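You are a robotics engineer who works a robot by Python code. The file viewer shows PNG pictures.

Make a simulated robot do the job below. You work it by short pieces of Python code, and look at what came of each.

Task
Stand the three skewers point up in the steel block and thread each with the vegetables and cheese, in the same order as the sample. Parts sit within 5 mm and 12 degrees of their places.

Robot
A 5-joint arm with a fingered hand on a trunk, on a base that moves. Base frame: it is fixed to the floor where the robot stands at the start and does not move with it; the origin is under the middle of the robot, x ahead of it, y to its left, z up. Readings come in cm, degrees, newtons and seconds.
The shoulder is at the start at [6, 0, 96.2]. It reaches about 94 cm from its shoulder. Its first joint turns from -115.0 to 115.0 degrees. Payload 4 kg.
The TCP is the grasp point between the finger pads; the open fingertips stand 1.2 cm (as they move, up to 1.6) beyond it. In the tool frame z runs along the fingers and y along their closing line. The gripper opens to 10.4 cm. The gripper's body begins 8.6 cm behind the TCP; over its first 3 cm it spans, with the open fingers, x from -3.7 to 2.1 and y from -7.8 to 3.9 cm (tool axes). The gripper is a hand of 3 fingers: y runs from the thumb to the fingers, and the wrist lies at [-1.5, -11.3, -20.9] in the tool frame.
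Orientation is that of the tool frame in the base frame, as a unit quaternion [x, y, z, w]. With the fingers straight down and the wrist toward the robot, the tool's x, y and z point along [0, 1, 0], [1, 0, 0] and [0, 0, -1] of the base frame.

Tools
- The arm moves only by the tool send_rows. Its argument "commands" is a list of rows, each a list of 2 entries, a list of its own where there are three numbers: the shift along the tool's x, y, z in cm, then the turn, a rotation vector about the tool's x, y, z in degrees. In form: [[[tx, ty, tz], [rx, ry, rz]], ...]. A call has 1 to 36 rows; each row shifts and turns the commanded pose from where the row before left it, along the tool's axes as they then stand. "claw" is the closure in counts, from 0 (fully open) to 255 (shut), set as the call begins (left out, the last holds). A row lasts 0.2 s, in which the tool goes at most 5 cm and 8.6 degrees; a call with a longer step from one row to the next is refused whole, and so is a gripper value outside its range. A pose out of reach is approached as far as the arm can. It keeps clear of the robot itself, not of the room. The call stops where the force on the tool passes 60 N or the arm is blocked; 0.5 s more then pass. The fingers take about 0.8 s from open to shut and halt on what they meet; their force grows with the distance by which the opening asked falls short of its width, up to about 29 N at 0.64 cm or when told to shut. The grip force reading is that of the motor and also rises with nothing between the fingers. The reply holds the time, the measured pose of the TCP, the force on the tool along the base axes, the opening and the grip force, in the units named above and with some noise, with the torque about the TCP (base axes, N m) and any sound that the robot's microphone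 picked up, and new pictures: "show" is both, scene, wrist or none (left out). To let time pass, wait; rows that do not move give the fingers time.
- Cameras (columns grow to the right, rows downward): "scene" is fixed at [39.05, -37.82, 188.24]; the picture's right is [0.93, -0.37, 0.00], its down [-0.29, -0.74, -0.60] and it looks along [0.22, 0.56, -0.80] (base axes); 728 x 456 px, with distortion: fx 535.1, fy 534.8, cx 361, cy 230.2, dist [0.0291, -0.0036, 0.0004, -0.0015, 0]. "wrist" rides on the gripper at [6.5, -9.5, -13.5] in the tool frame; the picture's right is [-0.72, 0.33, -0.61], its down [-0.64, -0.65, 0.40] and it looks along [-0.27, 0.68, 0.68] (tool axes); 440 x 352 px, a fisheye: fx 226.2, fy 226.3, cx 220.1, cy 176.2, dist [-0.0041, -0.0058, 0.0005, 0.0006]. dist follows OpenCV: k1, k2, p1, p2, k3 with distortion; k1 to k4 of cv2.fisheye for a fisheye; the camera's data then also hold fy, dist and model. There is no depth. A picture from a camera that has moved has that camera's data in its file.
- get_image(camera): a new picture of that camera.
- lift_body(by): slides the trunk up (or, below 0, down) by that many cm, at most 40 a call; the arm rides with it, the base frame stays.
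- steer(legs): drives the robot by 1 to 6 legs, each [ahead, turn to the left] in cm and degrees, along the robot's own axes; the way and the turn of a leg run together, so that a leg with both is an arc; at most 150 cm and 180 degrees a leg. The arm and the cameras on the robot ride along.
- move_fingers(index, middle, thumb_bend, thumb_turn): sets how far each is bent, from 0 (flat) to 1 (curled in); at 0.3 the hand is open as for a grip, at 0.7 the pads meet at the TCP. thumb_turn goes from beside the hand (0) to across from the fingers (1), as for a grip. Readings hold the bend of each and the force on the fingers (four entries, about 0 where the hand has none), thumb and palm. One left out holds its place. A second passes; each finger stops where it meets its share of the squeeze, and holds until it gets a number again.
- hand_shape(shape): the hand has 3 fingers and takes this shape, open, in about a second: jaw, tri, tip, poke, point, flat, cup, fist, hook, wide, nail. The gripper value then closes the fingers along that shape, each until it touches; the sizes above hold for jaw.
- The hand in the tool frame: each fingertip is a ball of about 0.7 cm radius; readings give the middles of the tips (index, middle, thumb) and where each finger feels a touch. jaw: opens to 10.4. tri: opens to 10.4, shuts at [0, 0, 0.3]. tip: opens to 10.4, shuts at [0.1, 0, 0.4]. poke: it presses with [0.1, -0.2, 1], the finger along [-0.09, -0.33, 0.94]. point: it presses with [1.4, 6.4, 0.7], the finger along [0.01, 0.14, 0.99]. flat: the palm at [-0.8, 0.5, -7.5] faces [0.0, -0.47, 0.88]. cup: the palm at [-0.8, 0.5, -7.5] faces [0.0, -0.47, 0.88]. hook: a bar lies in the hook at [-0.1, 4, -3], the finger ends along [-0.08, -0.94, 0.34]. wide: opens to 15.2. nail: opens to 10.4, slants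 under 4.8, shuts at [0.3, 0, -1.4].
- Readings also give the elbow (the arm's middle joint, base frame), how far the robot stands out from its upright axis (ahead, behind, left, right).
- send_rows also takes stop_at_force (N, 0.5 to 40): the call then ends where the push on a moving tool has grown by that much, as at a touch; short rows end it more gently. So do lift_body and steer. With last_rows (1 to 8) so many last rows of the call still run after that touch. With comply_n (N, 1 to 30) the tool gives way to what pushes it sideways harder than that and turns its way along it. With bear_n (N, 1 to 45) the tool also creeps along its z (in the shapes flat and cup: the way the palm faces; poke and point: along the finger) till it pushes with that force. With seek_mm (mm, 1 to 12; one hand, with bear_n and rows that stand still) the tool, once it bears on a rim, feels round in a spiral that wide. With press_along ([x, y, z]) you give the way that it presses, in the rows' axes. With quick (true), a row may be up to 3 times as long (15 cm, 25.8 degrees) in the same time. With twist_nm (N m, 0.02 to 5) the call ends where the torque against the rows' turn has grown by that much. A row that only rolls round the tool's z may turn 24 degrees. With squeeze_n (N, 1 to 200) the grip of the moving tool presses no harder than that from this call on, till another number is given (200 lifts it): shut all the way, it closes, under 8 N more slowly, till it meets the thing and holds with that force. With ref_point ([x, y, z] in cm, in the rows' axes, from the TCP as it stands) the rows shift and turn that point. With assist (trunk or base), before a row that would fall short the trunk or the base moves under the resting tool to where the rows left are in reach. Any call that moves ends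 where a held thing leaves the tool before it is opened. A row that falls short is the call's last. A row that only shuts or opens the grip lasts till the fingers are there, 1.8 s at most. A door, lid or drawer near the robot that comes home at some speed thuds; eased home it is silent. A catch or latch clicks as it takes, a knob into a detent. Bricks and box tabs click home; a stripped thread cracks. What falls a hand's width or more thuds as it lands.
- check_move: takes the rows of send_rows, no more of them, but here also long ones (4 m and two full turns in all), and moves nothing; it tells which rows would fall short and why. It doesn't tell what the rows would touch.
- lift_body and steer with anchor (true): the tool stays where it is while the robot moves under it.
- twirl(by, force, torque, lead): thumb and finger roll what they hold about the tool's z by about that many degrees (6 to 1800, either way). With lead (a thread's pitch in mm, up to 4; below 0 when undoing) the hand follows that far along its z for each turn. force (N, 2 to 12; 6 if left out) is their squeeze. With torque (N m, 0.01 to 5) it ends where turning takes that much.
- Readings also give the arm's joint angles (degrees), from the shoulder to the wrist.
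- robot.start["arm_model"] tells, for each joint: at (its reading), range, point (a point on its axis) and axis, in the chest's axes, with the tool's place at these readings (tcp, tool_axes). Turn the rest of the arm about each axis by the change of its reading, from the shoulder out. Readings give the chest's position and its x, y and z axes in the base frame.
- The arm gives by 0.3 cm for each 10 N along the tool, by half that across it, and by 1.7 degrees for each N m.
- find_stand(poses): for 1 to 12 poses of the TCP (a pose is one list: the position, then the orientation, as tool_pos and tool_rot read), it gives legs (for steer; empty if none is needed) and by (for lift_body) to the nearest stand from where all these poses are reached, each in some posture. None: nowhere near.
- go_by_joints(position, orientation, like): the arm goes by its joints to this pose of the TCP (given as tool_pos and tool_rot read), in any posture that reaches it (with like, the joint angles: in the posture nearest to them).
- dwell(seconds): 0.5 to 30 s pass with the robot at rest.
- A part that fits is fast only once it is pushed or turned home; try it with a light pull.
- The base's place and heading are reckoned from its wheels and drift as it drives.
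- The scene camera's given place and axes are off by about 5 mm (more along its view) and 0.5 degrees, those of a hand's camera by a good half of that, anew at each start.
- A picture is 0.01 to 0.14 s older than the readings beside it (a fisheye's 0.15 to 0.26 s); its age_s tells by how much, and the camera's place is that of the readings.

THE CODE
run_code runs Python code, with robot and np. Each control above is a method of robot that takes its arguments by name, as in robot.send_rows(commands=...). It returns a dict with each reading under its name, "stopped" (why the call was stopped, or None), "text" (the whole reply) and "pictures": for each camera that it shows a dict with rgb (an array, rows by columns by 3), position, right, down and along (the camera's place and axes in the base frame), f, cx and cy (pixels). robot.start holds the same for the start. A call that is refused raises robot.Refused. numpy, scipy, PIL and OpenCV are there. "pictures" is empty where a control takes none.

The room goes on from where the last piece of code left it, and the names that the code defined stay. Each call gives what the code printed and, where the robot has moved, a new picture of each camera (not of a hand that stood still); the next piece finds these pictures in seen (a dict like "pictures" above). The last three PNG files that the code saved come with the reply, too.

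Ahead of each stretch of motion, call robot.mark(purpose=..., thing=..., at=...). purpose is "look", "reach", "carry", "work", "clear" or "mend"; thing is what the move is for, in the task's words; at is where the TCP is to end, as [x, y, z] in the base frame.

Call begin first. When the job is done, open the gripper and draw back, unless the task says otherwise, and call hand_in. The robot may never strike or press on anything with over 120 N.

Request:
begin()

```text
The code runs in /workdir/runs/start0.
t: 0.0
tool_pos: [58.36, -33.71, 120.27]
tool_rot: [0.885, 0.466, 0.0, 0.0]
ft_force: [0.3, -0.1, -0.6]
torque: [0.01, 0.0, -0.01]
finger_gap: 10.37
finger_force: 0.0
shape: jaw
bend: [0.3, 0.3, 0.3, 0.97]
finger forces: [0.0, 0.0, 0.1, 0.0, 0.0, 0.1]
fingertips: [[0.6, 5.81, 0.34], [-1.04, 5.87, 0.37], [0.03, -5.81, 0.27]]
joint angles: [34.2, 28.9, 0.0, 38.4, 0.0, 75.7, 0.1]
elbow: [22.54, -10.93, 124.21]
trunk travel left (down, up): [-47.5, 51.5]
robot x, y, heading: [-0.13, -0.0, 0.0]
stands out: [64.7, 28.6, 32.6, 39.7]
chest position: [-0.04, -0.01, 96.16]
chest axes: [[1.0, 0.0, 0.0], [0.0, 1.0, 0.0], [0.0, 0.0, 1.0]]
at 0 s; pictures: scene, wrist
```

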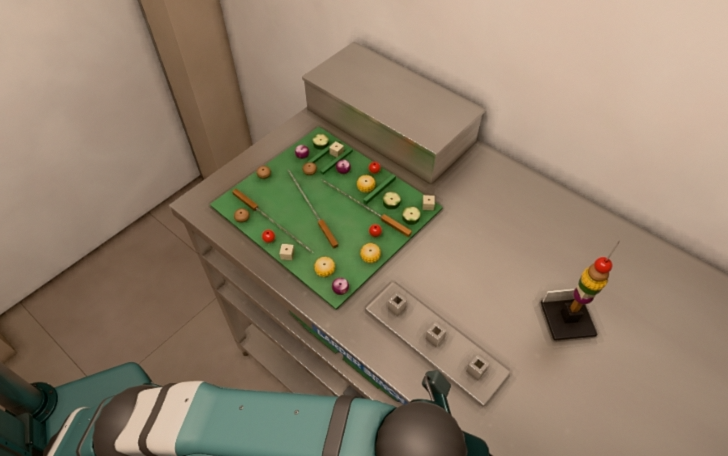

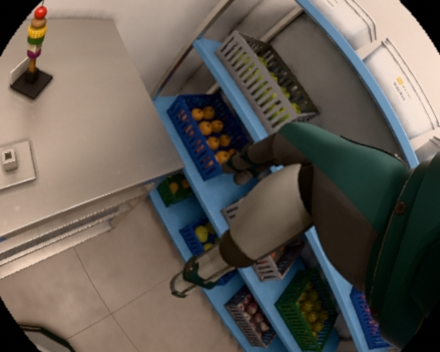

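```python
import numpy as np, cv2, json
from PIL import Image
s=robot.start
for k,v in s.items():
    if k=='pictures':
        for c,p in v.items():
            print(c,{kk:(vv if kk!='rgb' else vv.shape) for kk,vv in p.items()})
    else: print(k,':',v)
print([m for m in dir(robot) if not m.startswith('_')])
im=s['pictures']['scene']['rgb']
def crop(im,x0,y0,x1,y1,k,name):
    c=cv2.resize(im[y0:y1,x0:x1],None,fx=k,fy=k,interpolation=cv2.INTER_CUBIC)
    Image.fromarray(c).save(name)
crop(im,200,115,460,315,5,'a.png')
crop(im,350,220,640,420,4,'b.png')
crop(s['pictures']['wrist']['rgb'],0,0,110,200,5,'c.png')
```

```text
stopped : None
text : t: 0.0
tool_pos: [58.36, -33.71, 120.27]
tool_rot: [0.885, 0.466, 0.0, 0.0]
ft_force: [0.3, -0.1, -0.6]
torque: [0.01, 0.0, -0.01]
finger_gap: 10.37
finger_force: 0.0
shape: jaw
bend: [0.3, 0.3, 0.3, 0.97]
finger forces: [0.0, 0.0, 0.1, 0.0, 0.0, 0.1]
fingertips: [[0.6, 5.81, 0.34], [-1.04, 5.87, 0.37], [0.03, -5.81, 0.27]]
joint angles: [34.2, 28.9, 0.0, 38.4, 0.0, 75.7, 0.1]
elbow: [22.54, -10.93, 124.21]
trunk travel left (down, up): [-47.5, 51.5]
robot x, y, heading: [-0.13, -0.0, 0.0]
stands out: [64.7, 28.6, 32.6, 39.7]
chest position: [-0.04, -0.01, 96.16]
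chest axes: [[1.0, 0.0, 0.0], [0.0, 1.0, 0.0], [0.0, 0.0, 1.0]]
t : 0.0
tool_pos : [58.36, -33.71, 120.27]
tool_rot : [0.885, 0.466, 0.0, 0.0]
ft_force : [0.3, -0.1, -0.6]
torque : [0.01, 0.0, -0.01]
finger_gap : 10.37
finger_force : 0.0
shape : jaw
bend : [0.3, 0.3, 0.3, 0.97]
finger forces : [0.0, 0.0, 0.1, 0.0, 0.0, 0.1]
fingertips : [[0.6, 5.81, 0.34], [-1.04, 5.87, 0.37], [0.03, -5.81, 0.27]]
joint angles : [34.2, 28.9, 0.0, 38.4, 0.0, 75.7, 0.1]
elbow : [22.54, -10.93, 124.21]
trunk travel left (down, up) : [-47.5, 51.5]
robot x, y, heading : [-0.13, -0.0, 0.0]
stands out : [64.7, 28.6, 32.6, 39.7]
chest position : [-0.04, -0.01, 96.16]
chest axes : [[1.0, 0.0, 0.0], [0.0, 1.0, 0.0], [0.0, 0.0, 1.0]]
scene {'position': array([ 39.05, -37.82, 188.24]), 'right': array([ 0.9307, -0.3658,  0.    ]), 'down': array([-0.2915, -0.7417, -0.6041]), 'along': array([ 0.221 ,  0.5623, -0.7969]), 'f': 535.1, 'cx': 361.0, 'cy': 230.2, 'fy': 534.8, 'dist': array([ 0.0291, -0.0036,  0.0004, -0.0015,  0.    ]), 'model': 'radial', 'age_s': 0.116, 'rgb': (456, 728, 3)}
wrist {'position': array([ 54.15, -23.01, 133.78]), 'right': array([-0.1369, -0.7787,  0.6124]), 'down': array([-0.9004, -0.16  , -0.4047]), 'along': array([ 0.413 , -0.6067, -0.6792]), 'f': 226.2, 'cx': 220.1, 'cy': 176.2, 'fy': 226.3, 'dist': array([-0.0041, -0.0058,  0.0005,  0.0006]), 'model': 'fisheye', 'age_s': 0.186, 'rgb': (352, 440, 3)}
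arm_model : {'at': [34.21, 28.94, 0.0, 38.4, 0.0, 75.66, 0.14], 'range': [[-112.0, 112.0], [-18.0, 155.0], [0.0, 0.0], [2.0, 147.0], [0.0, 0.0], [-115.0, 115.0], [-172.0, 172.0]], 'point': [[6.0, 0.0, -9.99], [6.0, 0.0, 0.01], [10.07, -2.77, 8.92], [22.28, -11.07, 27.9], [29.75, -16.15, 35.72], [48.16, -28.66, 45.01], [51.64, -31.02, 39.42]], 'axis': [[0.0, 0.0, -1.0], [0.5622, 0.827, 0.0], [0.0, 0.0, 0.0], [0.5622, 0.827, 0.0], [0.0, 0.0, 0.0], [0.5622, 0.827, 0.0], [0.4978, -0.3383, -0.7986]], 'slides': [False, False, False, False, False, False, False], 'tcp': [58.4, -33.78, 24.09], 'tool_axes': [[0.5638, 0.8259, 0.0015], [0.8259, -0.5638, 0.0001], [0.0009, 0.0012, -1.0]]}
['Refused', 'start']
at 0 s; pictures: a.png, b.png, c.png
```

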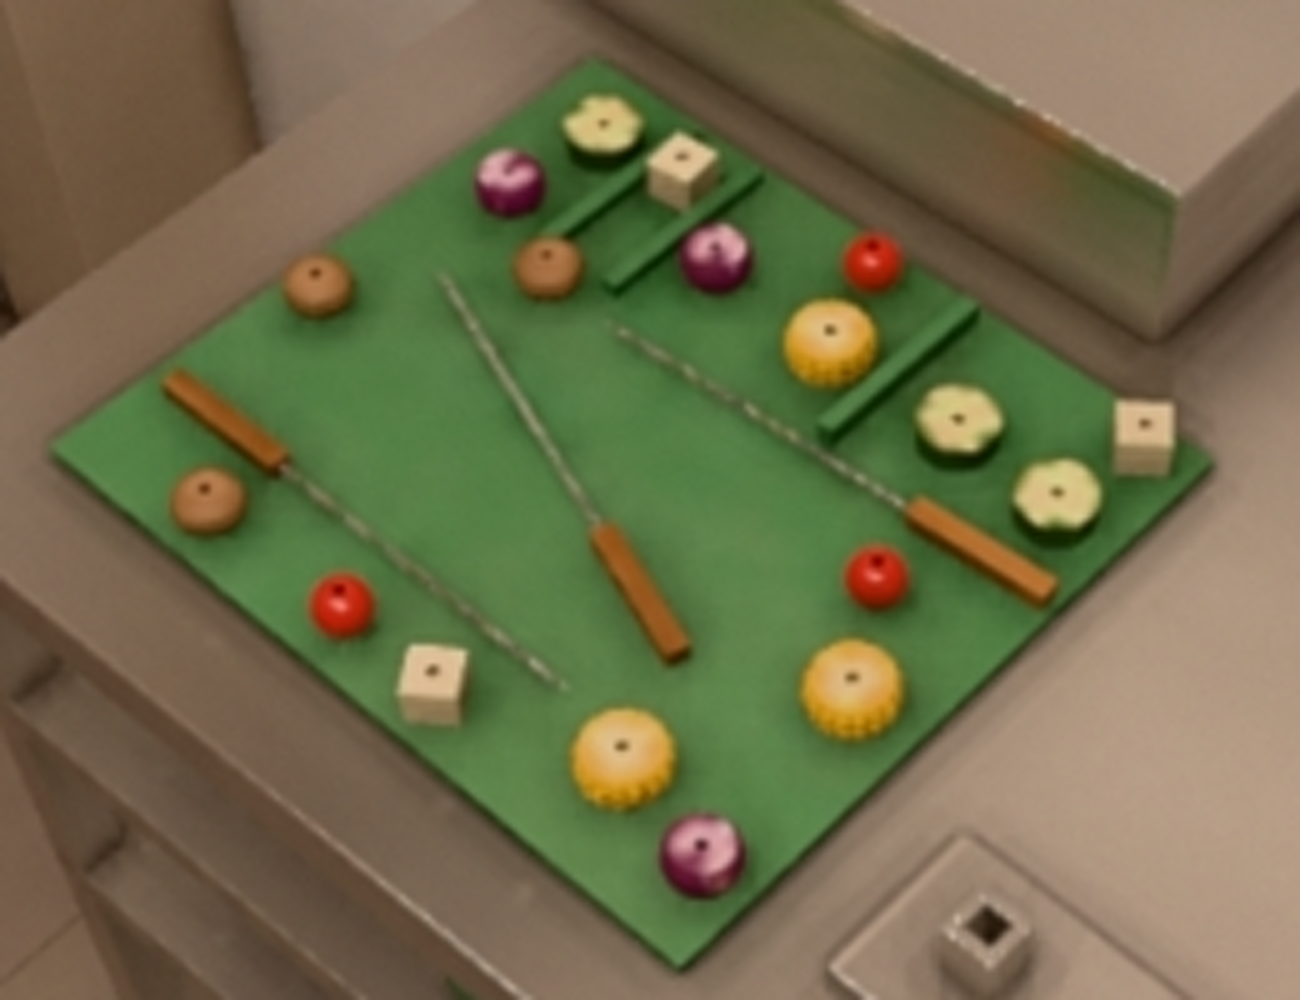

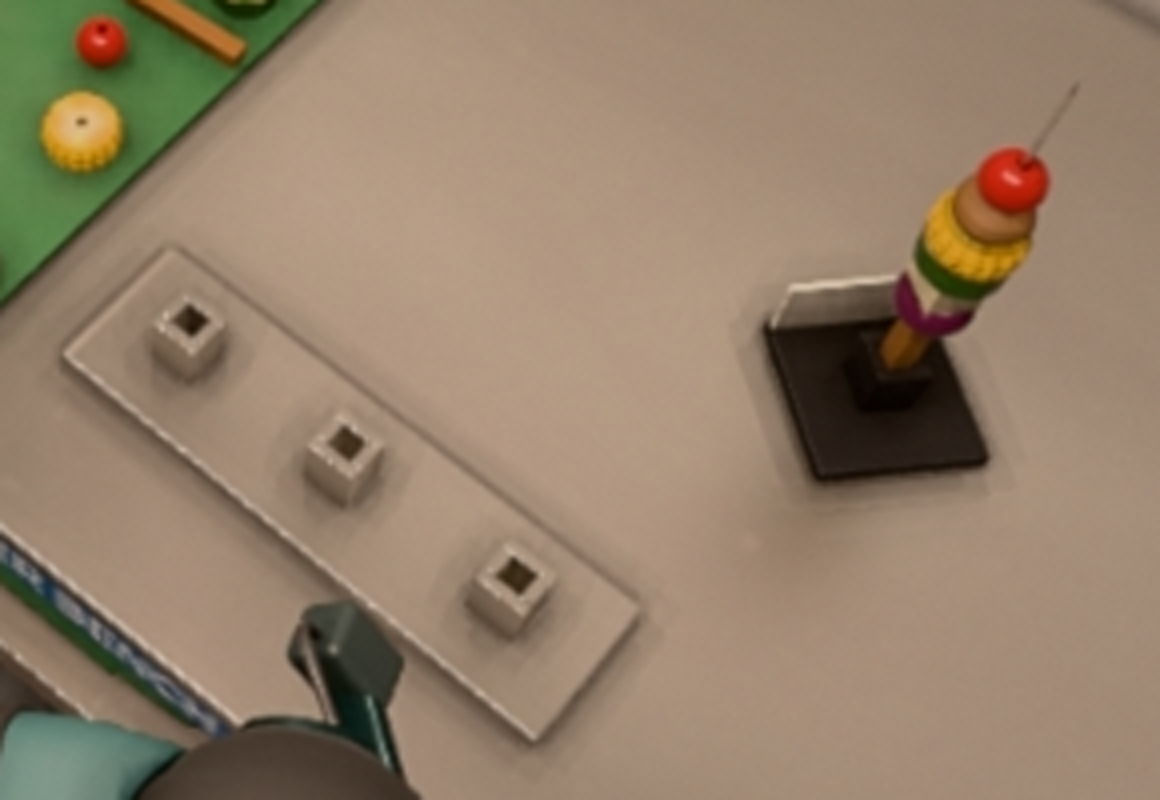

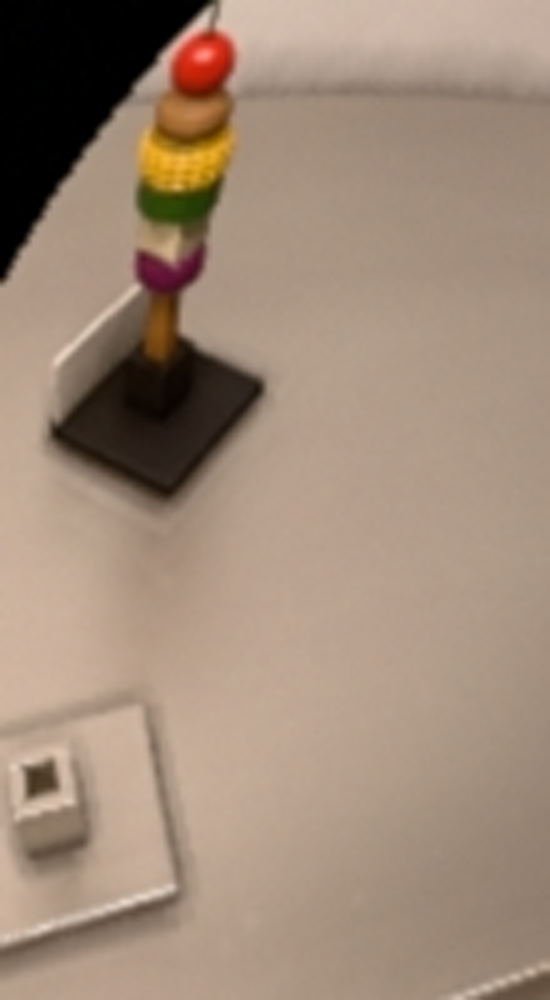

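```python
from scipy.spatial.transform import Rotation as Rot
from scipy.optimize import least_squares
np.set_printoptions(precision=2,suppress=True,linewidth=160)
def camR(p): return np.array([p['right'],p['down'],p['along']],float).T
def ray(p,u,v):
    K=np.array([[p['f'],0,p['cx']],[0,p['fy'],p['cy']],[0,0,1.]])
    if p['model']=='fisheye':
        x=(u-p['cx'])/p['f'];y=(v-p['cy'])/p['fy'];rd=np.hypot(x,y);th=rd;k=p['dist']
        for i in range(20): th=rd/(1+k[0]*th**2+k[1]*th**4+k[2]*th**6+k[3]*th**8)
        d=np.array([x/max(rd,1e-9)*np.sin(th),y/max(rd,1e-9)*np.sin(th),np.cos(th)])
    else:
        q=cv2.undistortPoints(np.array([[[u,v]]],float),K,np.array(p['dist'],float))[0,0]
        d=np.array([q[0],q[1],1.]);d/=np.linalg.norm(d)
    return np.array(p['position'],float),camR(p)@d
def proj(p,X):
    X=np.atleast_2d(np.array(X,float));c=(X-p['position'])@camR(p);k=p['dist']
    if p['model']=='fisheye':
        r=np.hypot(c[:,0],c[:,1]);th=np.arctan2(r,c[:,2]);td=th*(1+k[0]*th**2+k[1]*th**4+k[2]*th**6+k[3]*th**8)
        x=c[:,0]/np.maximum(r,1e-9)*td;y=c[:,1]/np.maximum(r,1e-9)*td
    else:
        a=c[:,0]/c[:,2];b=c[:,1]/c[:,2];r2=a*a+b*b;f=1+k[0]*r2+k[1]*r2*r2+k[4]*r2**3
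        x=a*f+2*k[2]*a*b+k[3]*(r2+2*a*a);y=b*f+k[2]*(r2+2*b*b)+2*k[3]*a*b
    return np.stack([x*p['f']+p['cx'],y*p['fy']+p['cy']],1).squeeze()
def onz(p,u,v,z):
    o,d=ray(p,u,v);return o+d*(z-o[2])/d[2]
def tri(rs):
    A=np.zeros((3,3));b=np.zeros(3)
    for o,d in rs:
        M=np.eye(3)-np.outer(d,d);A+=M;b+=M@o
    X=np.linalg.solve(A,b)
    return X,[round(float(np.linalg.norm(np.cross(X-o,d))),2) for o,d in rs]
S0=s['pictures']['scene'];W0=s['pictures']['wrist']
def sb(x,y): return (350+(x+.5)/4-.5,220+(y+.5)/4-.5)
def wc(x,y): return ((x+.5)/5-.5,(y+.5)/5-.5)
def sa(x,y): return (200+(x+.5)/5-.5,115+(y+.5)/5-.5)
for n,a,b in [('sock3',(517,575),(41,778)),('plate near',(535,740),(178,888)),('plate far',(638,607),(143,706)),('tomato',(1013,181),(203,62)),('black c',(818,476),(168,490)),('black r',(986,460),(263,385)),('black l',(765,326),(52,430))]:
    print(n,tri([ray(S0,*sb(*a)),ray(W0,*wc(*b))]))
```

```text
sock3 (array([76.88, -6.69, 87.33]), [0.61, 0.61])
plate near (array([ 70.36, -16.02,  95.45]), [0.5, 0.5])
plate far (array([ 80.66, -10.86,  88.85]), [0.71, 0.71])
tomato (array([ 98.86,  -4.75, 107.89]), [0.55, 0.55])
black c (array([93.62, -7.59, 87.33]), [0.6, 0.6])
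black r (array([101.49, -10.24,  88.2 ]), [0.66, 0.66])
black l (array([96.96,  1.4 , 85.93]), [0.66, 0.66])
at 0 s; pictures: none, as the robot has not moved
```

```python
pts=dict(zuc1=(603,123),oni1=(508,168),che1=(682,157),mus1=(315,273),mus2=(546,256),oni2=(715,243),tom1=(872,245),cor1=(830,330),zuc2=(958,418),zuc3=(1057,492),che2=(1145,424),tom2=(877,561),cor2=(852,678),cor3=(621,746),oni3=(701,846),che3=(433,671),tom3=(339,590),mus3=(204,489))
for zt in (86,):
    print('board',[onz(S0,*sa(*q),zt) for q in [(50,450),(594,58),(1215,462),(680,968)]])
    print('plate',[onz(S0,*sb(*q),zt) for q in [(65,355),(170,248),(638,607),(535,740)]])
    print('sock',[onz(S0,*sb(*q),zt+3.5) for q in [(192,319),(347,441),(517,575)]])
    for n,q in pts.items(): print(n,onz(S0,*sa(*q),zt+2.5))
    for n,q in dict(A=[(172,380),(280,462),(568,688)],B=[(678,652),(602,532),(440,272)],C=[(1048,590),(915,508),(607,322)]).items():
        P=[onz(S0,*sa(*x),zt+1) for x in q];print(n,P,np.linalg.norm(P[0]-P[1]),np.linalg.norm(P[2]-P[1]),np.degrees(np.arctan2(*(P[2]-P[0])[1::-1])))
    for n,q in dict(r1=[(540,238),(700,132)],r2=[(610,285),(760,175)],r3=[(826,430),(975,305)]).items():
        print(n,[onz(S0,*sa(*x),zt+1) for x in q])
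    print('table',[onz(S0,*q,zt) for q in [(170,206),(306,108),(420,398),(728,278),(485,143),(432,182),(308,110)]])
crop(im,160,30,500,330,4,'a.png')
crop(W0['rgb'],0,0,440,352,3,'b.png')
```

```text
board [array([35.39, 55.47, 86.  ]), array([69.69, 72.82, 86.  ]), array([88.87, 33.64, 86.  ]), array([54.58, 16.66, 86.  ])]
plate [array([60.64, 14.23, 86.  ]), array([68.6 , 18.35, 86.  ]), array([81.97, -9.34, 86.  ]), array([ 73.9 , -13.32,  86.  ])]
sock [array([66.92, 11.99, 89.5 ]), array([71.38,  2.66, 89.5 ]), array([75.88, -6.78, 89.5 ])]
zuc1 [67.74 65.08 88.5 ]
oni1 [61.96 63.66 88.5 ]
che1 [70.8  61.09 88.5 ]
mus1 [50.48 59.97 88.5 ]
mus2 [61.83 56.82 88.5 ]
oni2 [70.24 54.52 88.5 ]
tom1 [77.74 51.43 88.5 ]
cor1 [73.52 46.71 88.5 ]
zuc2 [77.2  39.01 88.5 ]
zuc3 [79.76 32.99 88.5 ]
che2 [85.56 35.31 88.5 ]
tom2 [70.14 32.29 88.5 ]
cor2 [66.53 26.49 88.5 ]
cor3 [55.54 26.83 88.5 ]
oni3 [57.08 20.63 88.5 ]
che3 [48.92 33.84 88.5 ]
tom3 [46.18 39.87 88.5 ]
mus3 [41.8 48.1 88.5]
A [array([42.05, 56.88, 87.  ]), array([45.71, 49.71, 87.  ]), array([54.57, 31.72, 87.  ])] 8.053931413240322 20.047928475911345 -63.54437531763192
B [array([59.96, 31.79, 87.  ]), array([58.97, 39.81, 87.  ]), array([56.7 , 59.15, 87.  ])] 8.080014304603099 19.479648121698844 96.81214790688682
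C [array([77.48, 28.78, 87.  ]), array([73.55, 35.67, 87.  ]), array([63.62, 52.67, 87.  ])] 7.926400435042655 19.69064563399651 120.125003316619
r1 [array([62.28, 59.6 , 87.  ]), array([72.85, 64.04, 87.  ])]
r2 [array([64.61, 55.06, 87.  ]), array([74.7 , 59.77, 87.  ])]
r3 [array([71.37, 41.84, 87.  ]), array([81.63, 46.87, 87.  ])]
table [array([26.25, 58.57, 86.  ]), array([68.85, 81.46, 86.  ]), array([63.14, -7.74, 86.  ]), array([138.55,  -7.95,  86.  ]), array([109.88,  49.76,  86.  ]), array([90.11, 42.13, 86.  ]), array([69.11, 80.42, 86.  ])]
at 0 s; pictures: a.png, b.png
```

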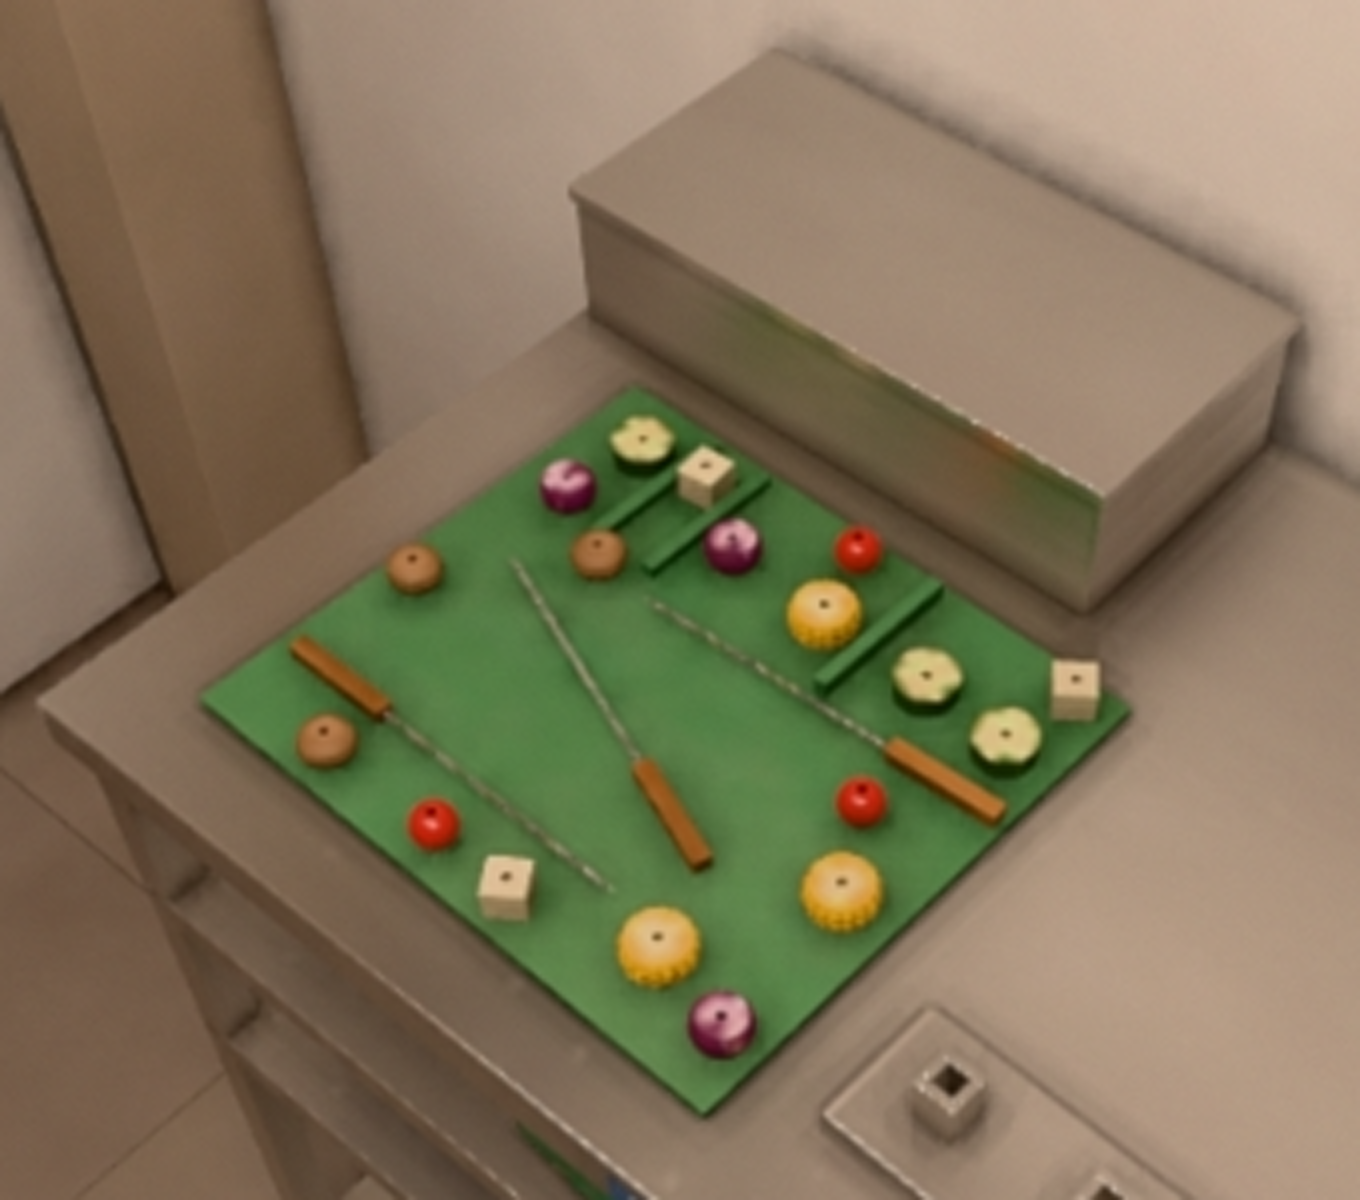

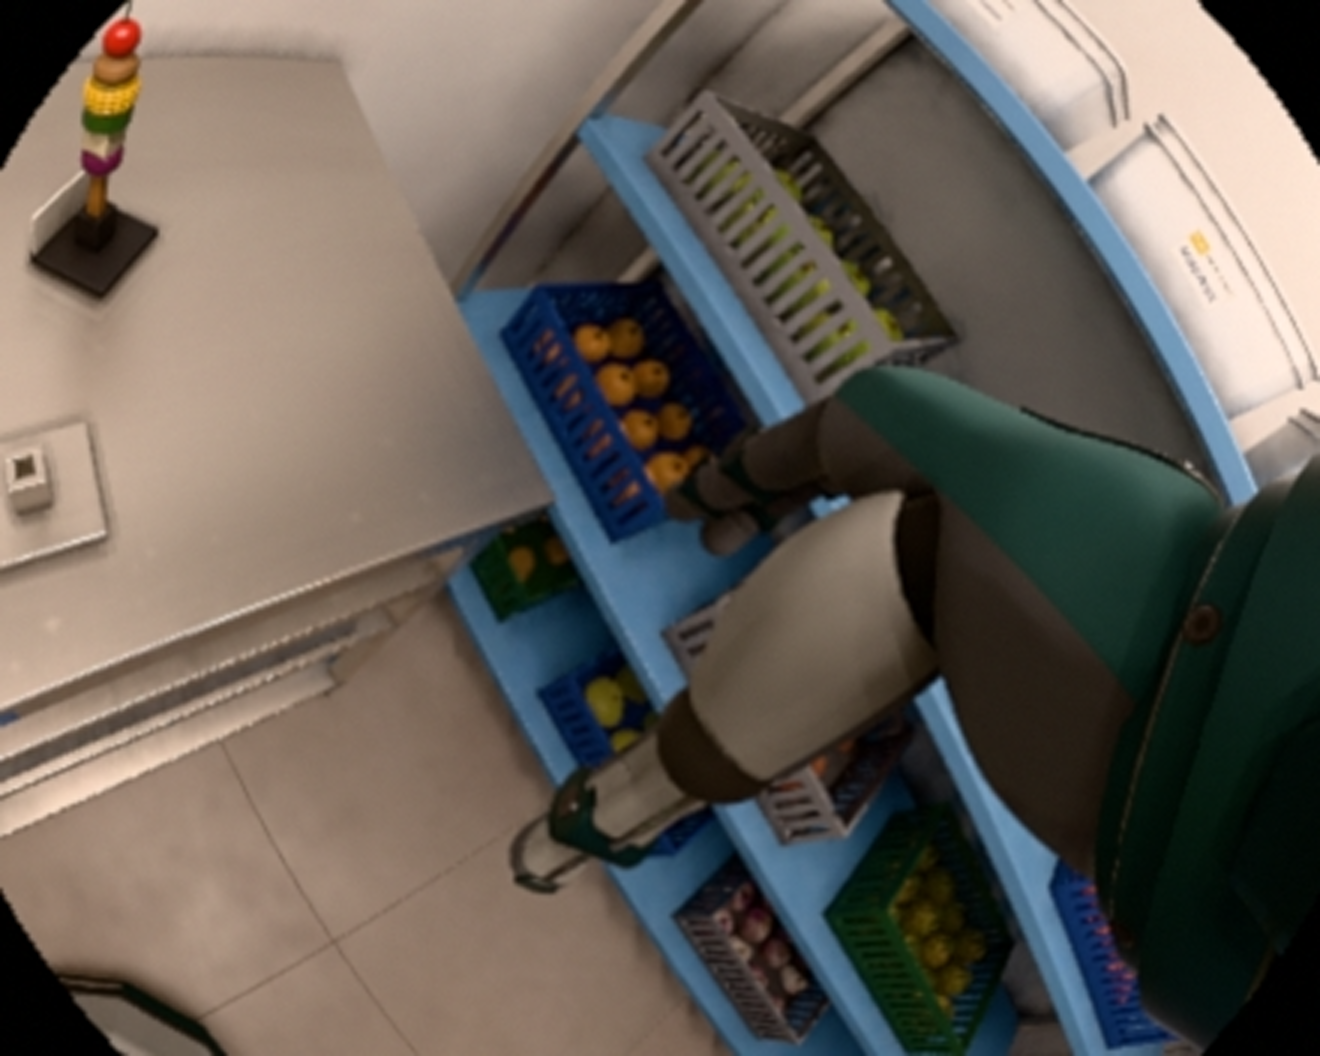

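```python
import time,pickle
AM=s['arm_model']
def Rz(a): return Rot.from_euler('z',a,degrees=True).as_matrix()
def Ry(a): return Rot.from_euler('y',a,degrees=True).as_matrix()
def Rv(v,a): return Rot.from_rotvec(np.array(v,float)/np.linalg.norm(v)*np.radians(a)).as_matrix()
TA=Rot.from_matrix(np.array(AM['tool_axes']).T).as_matrix()
A_T=TA.T@np.array(AM['axis'][6]);A_T/=np.linalg.norm(A_T)
W_T=TA.T@(np.array(AM['point'][5])-AM['tcp'])
N_T=TA.T@np.array(AM['axis'][5])
print('roll axis',A_T*100,'wrist',W_T,'pitch axis',N_T*100)
def fk(q):
    R=TA.copy();p=np.array(AM['tcp'],float)
    for i in (6,5,3,1,0):
        M=Rv(AM['axis'][i],q[i]-AM['at'][i]);c=np.array(AM['point'][i]);p=c+M@(p-c);R=M@R
    return p,R
PITCH0=AM['at'][1]+AM['at'][3]+AM['at'][5]
def Rpr(az,pitch,roll): # plane azimuth, pitch of roll axis from up, roll
    return Rz(az)@Ry(pitch-PITCH0)@Rz(AM['at'][0])@Rv(AM['axis'][6],roll-AM['at'][6])@TA
def pose(p,pitch,roll,S):
    p=np.array(p,float);w=Rpr(0,pitch,roll)@W_T;d=p[:2]-S[:2]
    az=np.degrees(np.arctan2(d[1],d[0])+np.arcsin(w[1]/np.hypot(*d)))
    return p,Rpr(az,pitch,roll),az
def pr_of_phi(phi,branch=1,psi=0):
    d=np.array([np.sin(np.radians(phi))*np.cos(np.radians(psi)),np.sin(np.radians(psi)),np.cos(np.radians(phi))*np.cos(np.radians(psi))])
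    return pr_of_d(d,branch)
def pr_of_d(d,branch=1):
    d=np.array(d,float)/np.linalg.norm(d)
    ang=np.degrees(np.arccos(d@A_T));pitch=180-ang if branch==1 else 180+ang
    rs=np.arange(-180,180,5.);e=[np.linalg.norm(Rpr(0,pitch,r)@d-[0,0,-1]) for r in rs]
    r=least_squares(lambda x:Rpr(0,pitch,x[0])@d-[0,0,-1],[rs[np.argmin(e)]]).x[0]
    return pitch,(r+180)%360-180
L1=np.linalg.norm(np.array(AM['point'][3])-AM['point'][1]);L2=np.linalg.norm(np.array(AM['point'][5])-AM['point'][3])
def joints(p,pitch,roll,S,head=0):
    p,R,az=pose(p,pitch,roll,S);W=p+R@W_T-S;r=np.hypot(*W[:2]);D=np.hypot(r,W[2])
    if D>L1+L2: return None,D
    ch=np.degrees(np.arctan2(r,W[2]));a1=np.degrees(np.arccos((L1**2+D*D-L2**2)/(2*L1*D)));a2=np.degrees(np.arccos((L2**2+D*D-L1**2)/(2*L2*D)))
    return np.array([head-az,ch-a1-6.27,a1+a2+12.27,pitch-(ch-a1-6.27)-(a1+a2+12.27),roll]),D
def shoulder(r): return np.array(r['chest position'])+6*np.array(r['chest axes'][0])
def cur(r): return np.array(r['tool_pos'],float),Rot.from_quat(r['tool_rot']).as_matrix()
def pr_now(r):
    p,R=cur(r);S=shoulder(r);W=p+R@W_T-S;az=np.degrees(np.arctan2(W[1],W[0]));q=r['joint angles']
    x=least_squares(lambda x:Rot.from_matrix(Rpr(az,x[0],x[1]).T@R).as_rotvec(),[q[1]+q[3]+q[5],q[6]]).x
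    return x[0],x[1]
print(L1,L2,pr_now(s),joints(s['tool_pos'],*pr_now(s),shoulder(s)))
for ph in (0,5,-5,-30,-45,-90,-95,-85): print(ph,pr_of_phi(ph),pr_of_phi(ph,2))
print('floor/wall',[onz(S0,*q,0) for q in [(0,322),(198,178),(245,355)]])
print('base',[onz(S0,*q,z) for q in [(150,378),(138,364),(55,388)] for z in (20,30)])
```

```text
roll axis [ 0.01 60.18 79.86] wrist [ -1.51 -11.34 -20.92] pitch axis [100.    -0.19   0.15]
34.13847389676346 35.66419212599663 (np.float64(143.00550761393566), np.float64(0.31677866493760576)) (array([34.16, 28.85, 38.49, 75.66,  0.32]), np.float64(67.98374810194657))
0 (np.float64(143.00097014713373), np.float64(-0.0027242175919752754)) (np.float64(216.99902985286627), np.float64(-179.9861806555829))
5 (np.float64(142.71308652043984), np.float64(-8.27432761810499)) (np.float64(217.28691347956016), np.float64(171.7420450848017))
-5 (np.float64(142.71209203292318), np.float64(8.268861882955775)) (np.float64(217.28790796707682), np.float64(-171.71476591023182))
-30 (np.float64(133.75826914296863), np.float64(43.809457167142284)) (np.float64(226.24173085703137), np.float64(-136.17861309919113))
-45 (np.float64(124.38042936443446), np.float64(58.958332280209845)) (np.float64(235.61957063556554), np.float64(-121.03314666180911))
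-90 (np.float64(89.99654369267726), np.float64(90.00096110321192)) (np.float64(270.0034563073227), np.float64(-89.99903964883589))
-95 (np.float64(86.00515886746574), np.float64(93.01529498323316)) (np.float64(273.99484113253425), np.float64(-86.98557565506357))
-85 (np.float64(93.9879380792705), np.float64(86.9866525938636)) (np.float64(266.0120619207295), np.float64(-93.01247828479035))
floor/wall [array([-54.39, 104.55,   0.  ]), array([ 30.65, 152.28,  -0.  ]), array([29.48, 56.34,  0.  ])]
base [array([ 0.12, 49.92, 20.  ]), array([ 2.43, 44.71, 30.  ]), array([-2.85, 56.25, 20.  ]), array([-0.36, 50.66, 30.  ]), array([-28.17,  57.76,  20.  ]), array([-24.18,  52.08,  30.  ])]
at 0 s; pictures: none, as the robot has not moved
```

```python
for z in (15,25,35,45):
    print(z,[onz(W0,x/3,y/3,z)[:2] for x,y in [(58,975),(125,985),(195,1018),(222,1055)]],[onz(S0,*q,z)[:2] for q in [(155,385),(148,373),(138,363),(100,374),(55,388)]])
def avg_img(cam,n=4):
    ps=[robot.get_image(camera=cam)['pictures'][cam] for i in range(n)]
    p=dict(ps[-1]);p['rgb']=np.mean([q['rgb'].astype(float) for q in ps],0).round().astype(np.uint8)
    for k in ('position','right','down','along'): p[k]=np.mean([q[k] for q in ps],0)
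    return p
SA=avg_img('scene',8)
def ortho(p,z,x0,x1,y0,y1,k,name=None,grid=5):
    # top view: up = +x, left = +y
    xs=np.arange(x1,x0,-1/k);ys=np.arange(y1,y0,-1/k);X,Y=np.meshgrid(xs,ys,indexing='ij')
    uv=proj(p,np.stack([X.ravel(),Y.ravel(),np.full(X.size,z)],1)).reshape(X.shape+(2,)).astype(np.float32)
    o=cv2.remap(p['rgb'],uv[...,0],uv[...,1],cv2.INTER_CUBIC)
    if grid:
        for x in np.arange(np.ceil(x0/grid)*grid,x1,grid):
            for y in np.arange(np.ceil(y0/grid)*grid,y1,grid):
                cv2.drawMarker(o,(int(round((y1-y)*k)),int(round((x1-x)*k))),(255,255,255),cv2.MARKER_CROSS,6,1)
            cv2.putText(o,'%g'%x,(2,int((x1-x)*k)+4),0,.45,(255,255,0),1)
        for y in np.arange(np.ceil(y0/grid)*grid,y1,grid): cv2.putText(o,'%g'%y,(int((y1-y)*k)-8,14),0,.45,(255,255,0),1)
    if name: Image.fromarray(o).save(name)
    return o
ortho(SA,87.2,33,92,14,75,20,'a.png');ortho(SA,89.5,58,85,-16,21,36,'b.png')
crop(SA['rgb'],0,300,260,456,4,'c.png')
```

```text
15 [array([29.03,  3.24]), array([28.6 , -8.36]), array([ 23.61, -19.44]), array([ 17.11, -22.84])] [array([ 0.15, 49.47]), array([-1.41, 54.55]), array([-4.05, 59.41]), array([-16.22,  60.13]), array([-30.17,  60.6 ])]
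25 [array([31.15,  1.03]), array([30.75, -9.59]), array([ 26.18, -19.74]), array([ 20.23, -22.85])] [array([ 2.39, 44.44]), array([ 0.92, 49.22]), array([-1.56, 53.8 ]), array([-13.03,  54.47]), array([-26.17,  54.92])]
35 [array([33.26, -1.18]), array([ 32.9 , -10.82]), array([ 28.75, -20.05]), array([ 23.35, -22.87])] [array([ 4.64, 39.4 ]), array([ 3.26, 43.89]), array([ 0.93, 48.19]), array([-9.84, 48.82]), array([-22.18,  49.24])]
45 [array([35.38, -3.39]), array([ 35.05, -12.06]), array([ 31.32, -20.35]), array([ 26.46, -22.88])] [array([ 6.89, 34.36]), array([ 5.59, 38.55]), array([ 3.42, 42.57]), array([-6.65, 43.17]), array([-18.18,  43.56])]
at 0 s; pictures: a.png, b.png, c.png
```

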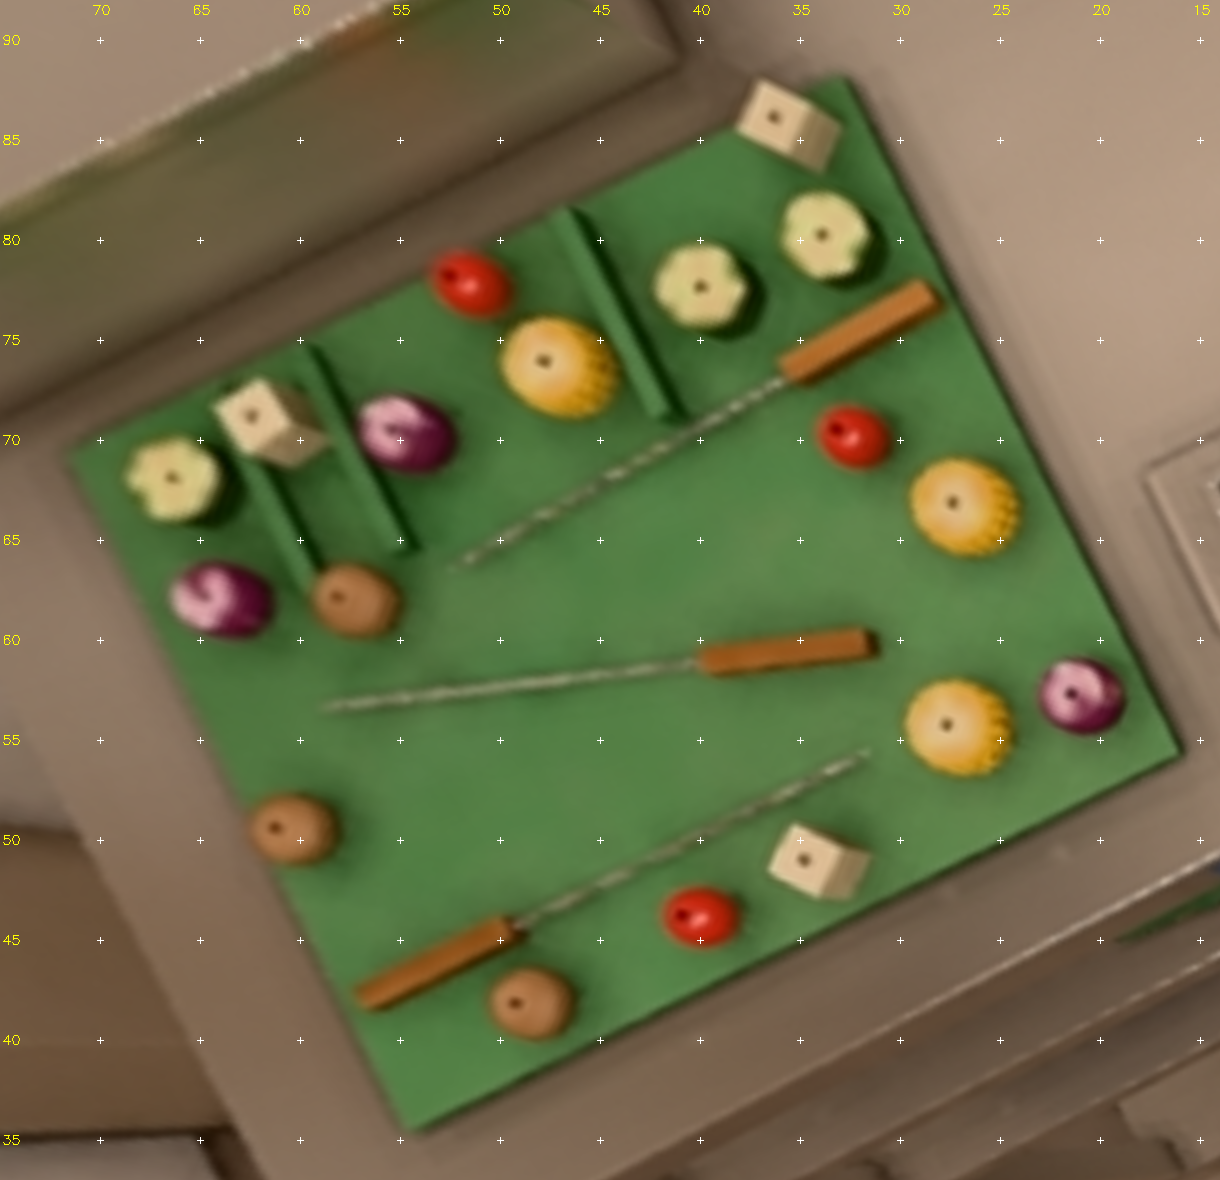

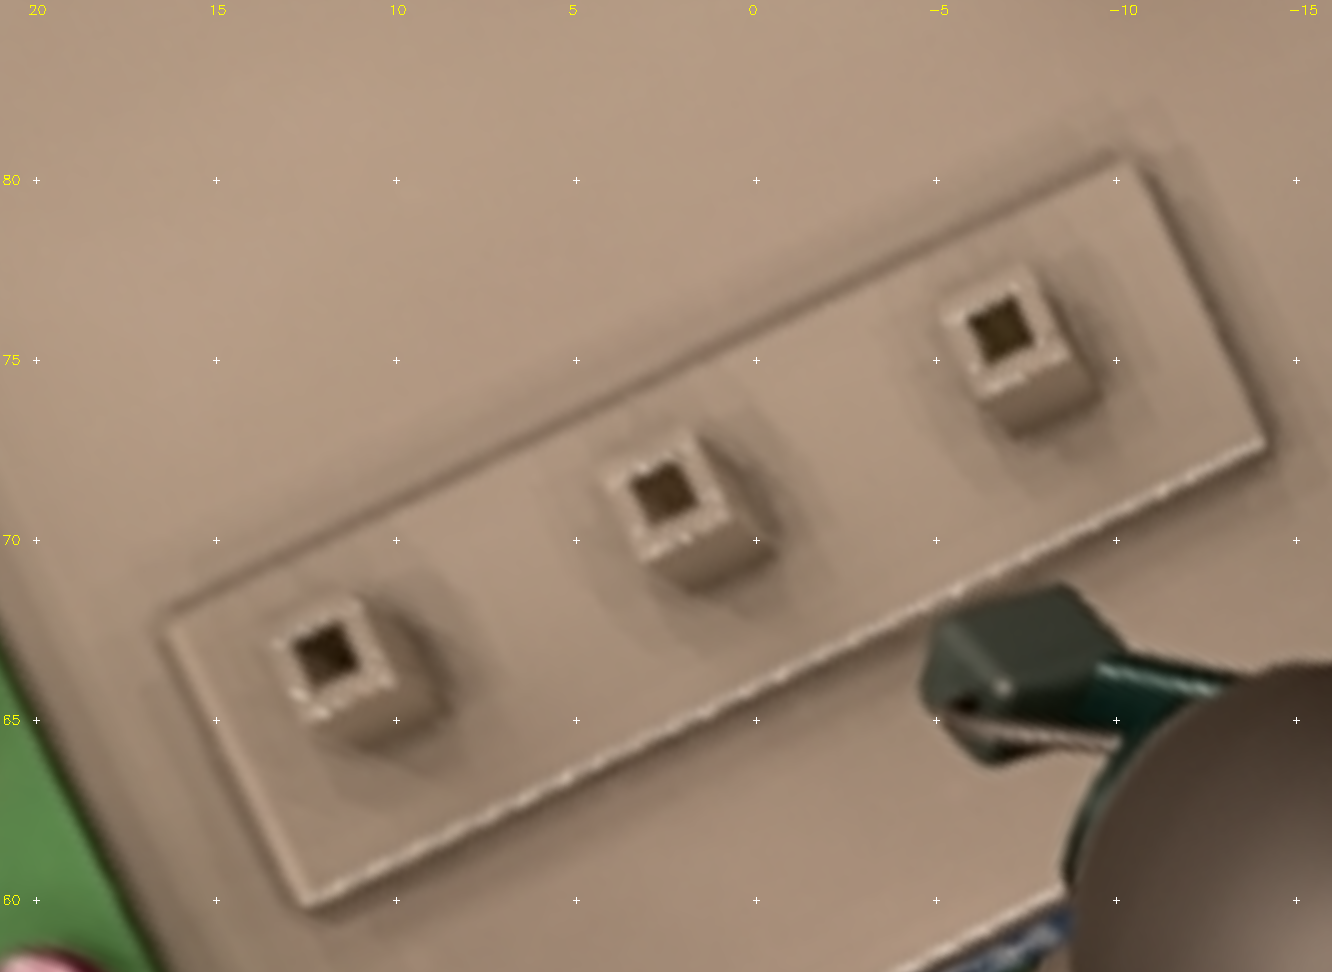

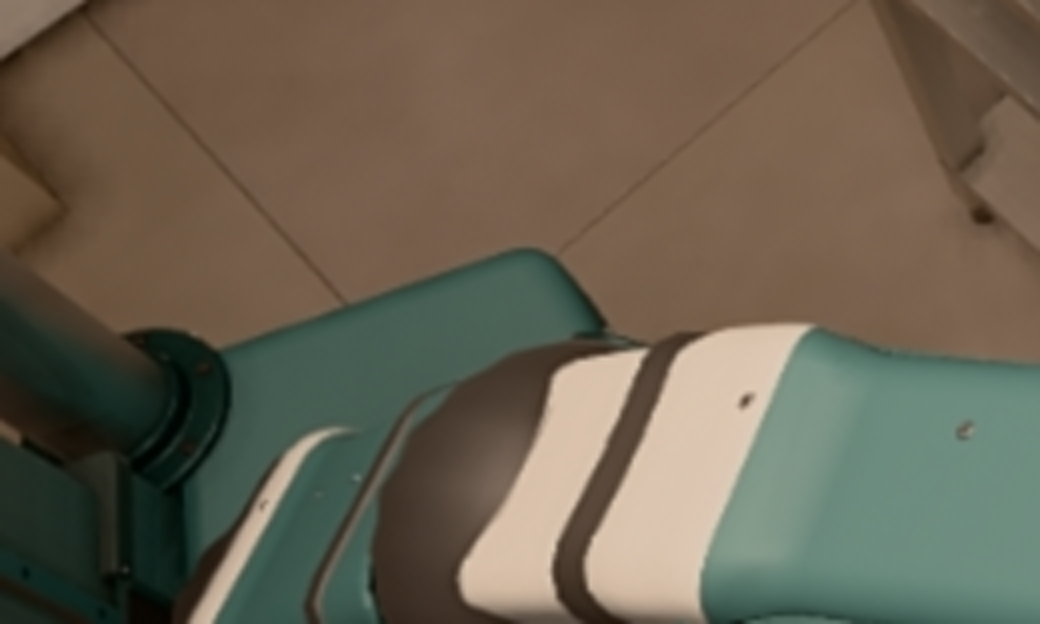

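```python
from scipy.interpolate import CubicSpline,PchipInterpolator
last=s
def rows_from(poses,p0,R0):
    rows=[]
    for p,R in poses:
        rows.append([(R0.T@(p-p0)).round(4).tolist(),np.degrees(Rot.from_matrix(R0.T@R).as_rotvec()).round(4).tolist()]);p0,R0=p,R
    return rows
def plan(wps,v=4.0,w=7.0,r=None,nmin=1,ease=True,S=None):
    # wps: list of (pos,pitch,roll); a smooth way from the present pose, on the arm's five-joint manifold
    r=r or last;S=shoulder(r) if S is None else S;p0,R0=cur(r)
    K=np.array([np.r_[p0,pr_now(r)]]+[np.r_[np.array(a,float),b,c] for a,b,c in wps])
    d=np.maximum(np.linalg.norm(np.diff(K[:,:3],axis=0),axis=1)/v,np.linalg.norm(np.diff(K[:,3:],axis=0),axis=1)/w)+1e-3
    u=np.r_[0,np.cumsum(d)];f=PchipInterpolator(u,K)
    us=np.linspace(0,u[-1],200);P=[pose(k[:3],k[3],k[4],S) for k in f(us)]
    c=np.r_[0,np.cumsum([max(np.linalg.norm(b[0]-a[0])/v,np.degrees(Rot.from_matrix(a[1].T@b[1]).magnitude())/w,1e-6) for a,b in zip(P,P[1:])])]
    n=max(nmin,int(np.ceil(c[-1]+(1.4 if ease and c[-1]>1.5 else 0))))
    wt=np.ones(n)
    if ease and n>=4: wt[0]=.55;wt[-1]=.35;wt[-2]=.75
    tt=np.cumsum(wt)/wt.sum()*c[-1];ks=f(np.interp(tt,c,us))
    poses=[pose(k[:3],k[3],k[4],S)[:2] for k in ks]
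    return rows_from(poses,p0,R0),ks
def brief(r):
    p,R=cur(r)
    print('t',r['t'],'stop',r['stopped'],'pos',p,'pr',np.round(pr_now(r),2),'F',r['ft_force'],'gap',r['finger_gap'],'grip',r['finger_force'],'ff',r['finger forces'],'chest',r['chest position'])
    extra=[l for l in r['text'].split('\n') if l.split(':')[0] not in ('t','tool_pos','tool_rot','ft_force','torque','finger_gap','finger_force','shape','bend','finger forces','fingertips','joint angles','elbow','trunk travel left (down, up)','robot x, y, heading','stands out','chest position','chest axes')]
    if extra: print('   ',extra)
def send(rows,**kw):
    global last
    for i in range(0,len(rows),36):
        last=robot.send_rows(commands=rows[i:i+36],**kw)
        if last['stopped']: break
    brief(last);return last
def go(wps,v=4.0,w=7.0,nmin=1,ease=True,**kw):
    rows,ks=plan(wps,v,w,nmin=nmin,ease=ease);return send(rows,**kw)
PICS={}
def snap(name,n=4,scene=False):
    p=avg_img('wrist',n);p['tcp'],p['R']=cur(last);p['tips']=last['fingertips'];p['base']=last['robot x, y, heading'];PICS[name]=p
    if scene: PICS[name+'_s']=avg_img('scene',n)
    return p
def big(p,name,k=3): crop(p['rgb'],0,0,p['rgb'].shape[1],p['rgb'].shape[0],k,name)
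rows,ks=plan([((68,-3,104),143,0)])
print(len(rows),robot.check_move(commands=rows)['text'])
robot.mark(purpose='reach',thing='first skewer',at=[74.2,34.5,87])
send(rows,claw=185)
p=snap('p1',scene=True);big(p,'a.png');print(last['fingertips'],last['joint angles'])
```

```text
11 every row is in reach
fingertips at the last pose, as now bent (base frame): [[73.8, -2.8, 103.8], [73.8, -4.6, 103.7], [62.1, -2.6, 103.8]]
t 2.7 stop None pos [ 68.14  -3.   103.94] pr [143.     0.06] F [0.1, -0.1, 0.2] gap 2.74 grip 0.1 ff [0.1, 0.1, 0.0, 0.1, 0.1, 0.1] chest [-0.03, -0.01, 96.16]
    ["joints allow a turn about the tool's z of: [0.0, 0.0]"]
[[0.61, 2.03, 0.4], [-1.05, 2.15, 0.37], [0.02, -2.18, 0.3]] [4.2, 20.2, 0.0, 78.7, 0.0, 44.2, 0.1]
at 3 s; pictures: scene, wrist, a.png
```

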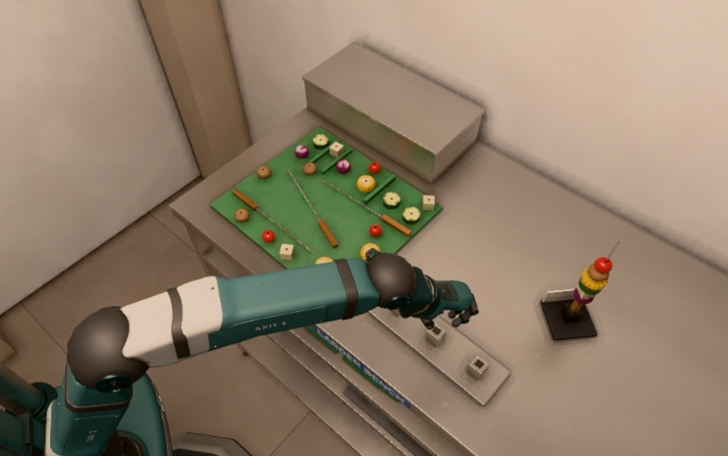

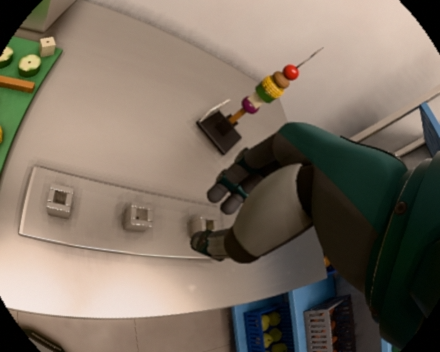

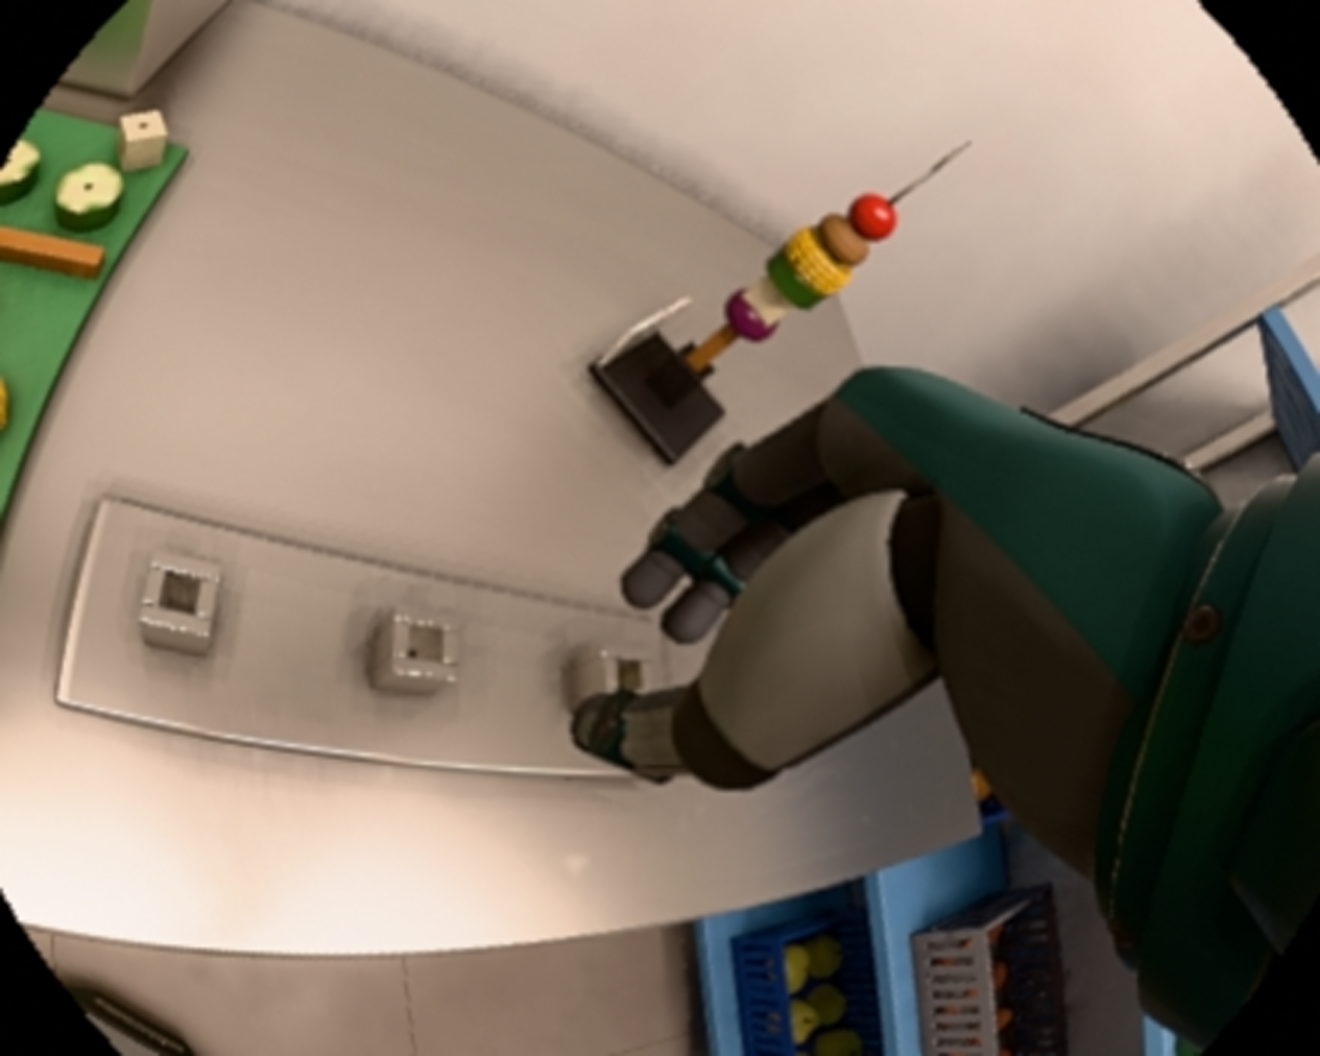

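```python
go([((71,19,101),143,0)])
p=snap('p2',scene=True);big(p,'a.png')
big(PICS['p1_s'],'b.png',2)
```

```text
t 4.6 stop None pos [ 70.64  18.99 101.12] pr [142.94  -0.06] F [-0.4, 0.3, 0.7] gap 2.74 grip 0.1 ff [0.1, 0.1, 0.0, 0.0, 0.1, 0.0] chest [-0.03, 0.0, 96.16]
    ["joints allow a turn about the tool's z of: [0.0, 0.0]"]
at 5 s; pictures: scene, wrist, a.png, b.png
```

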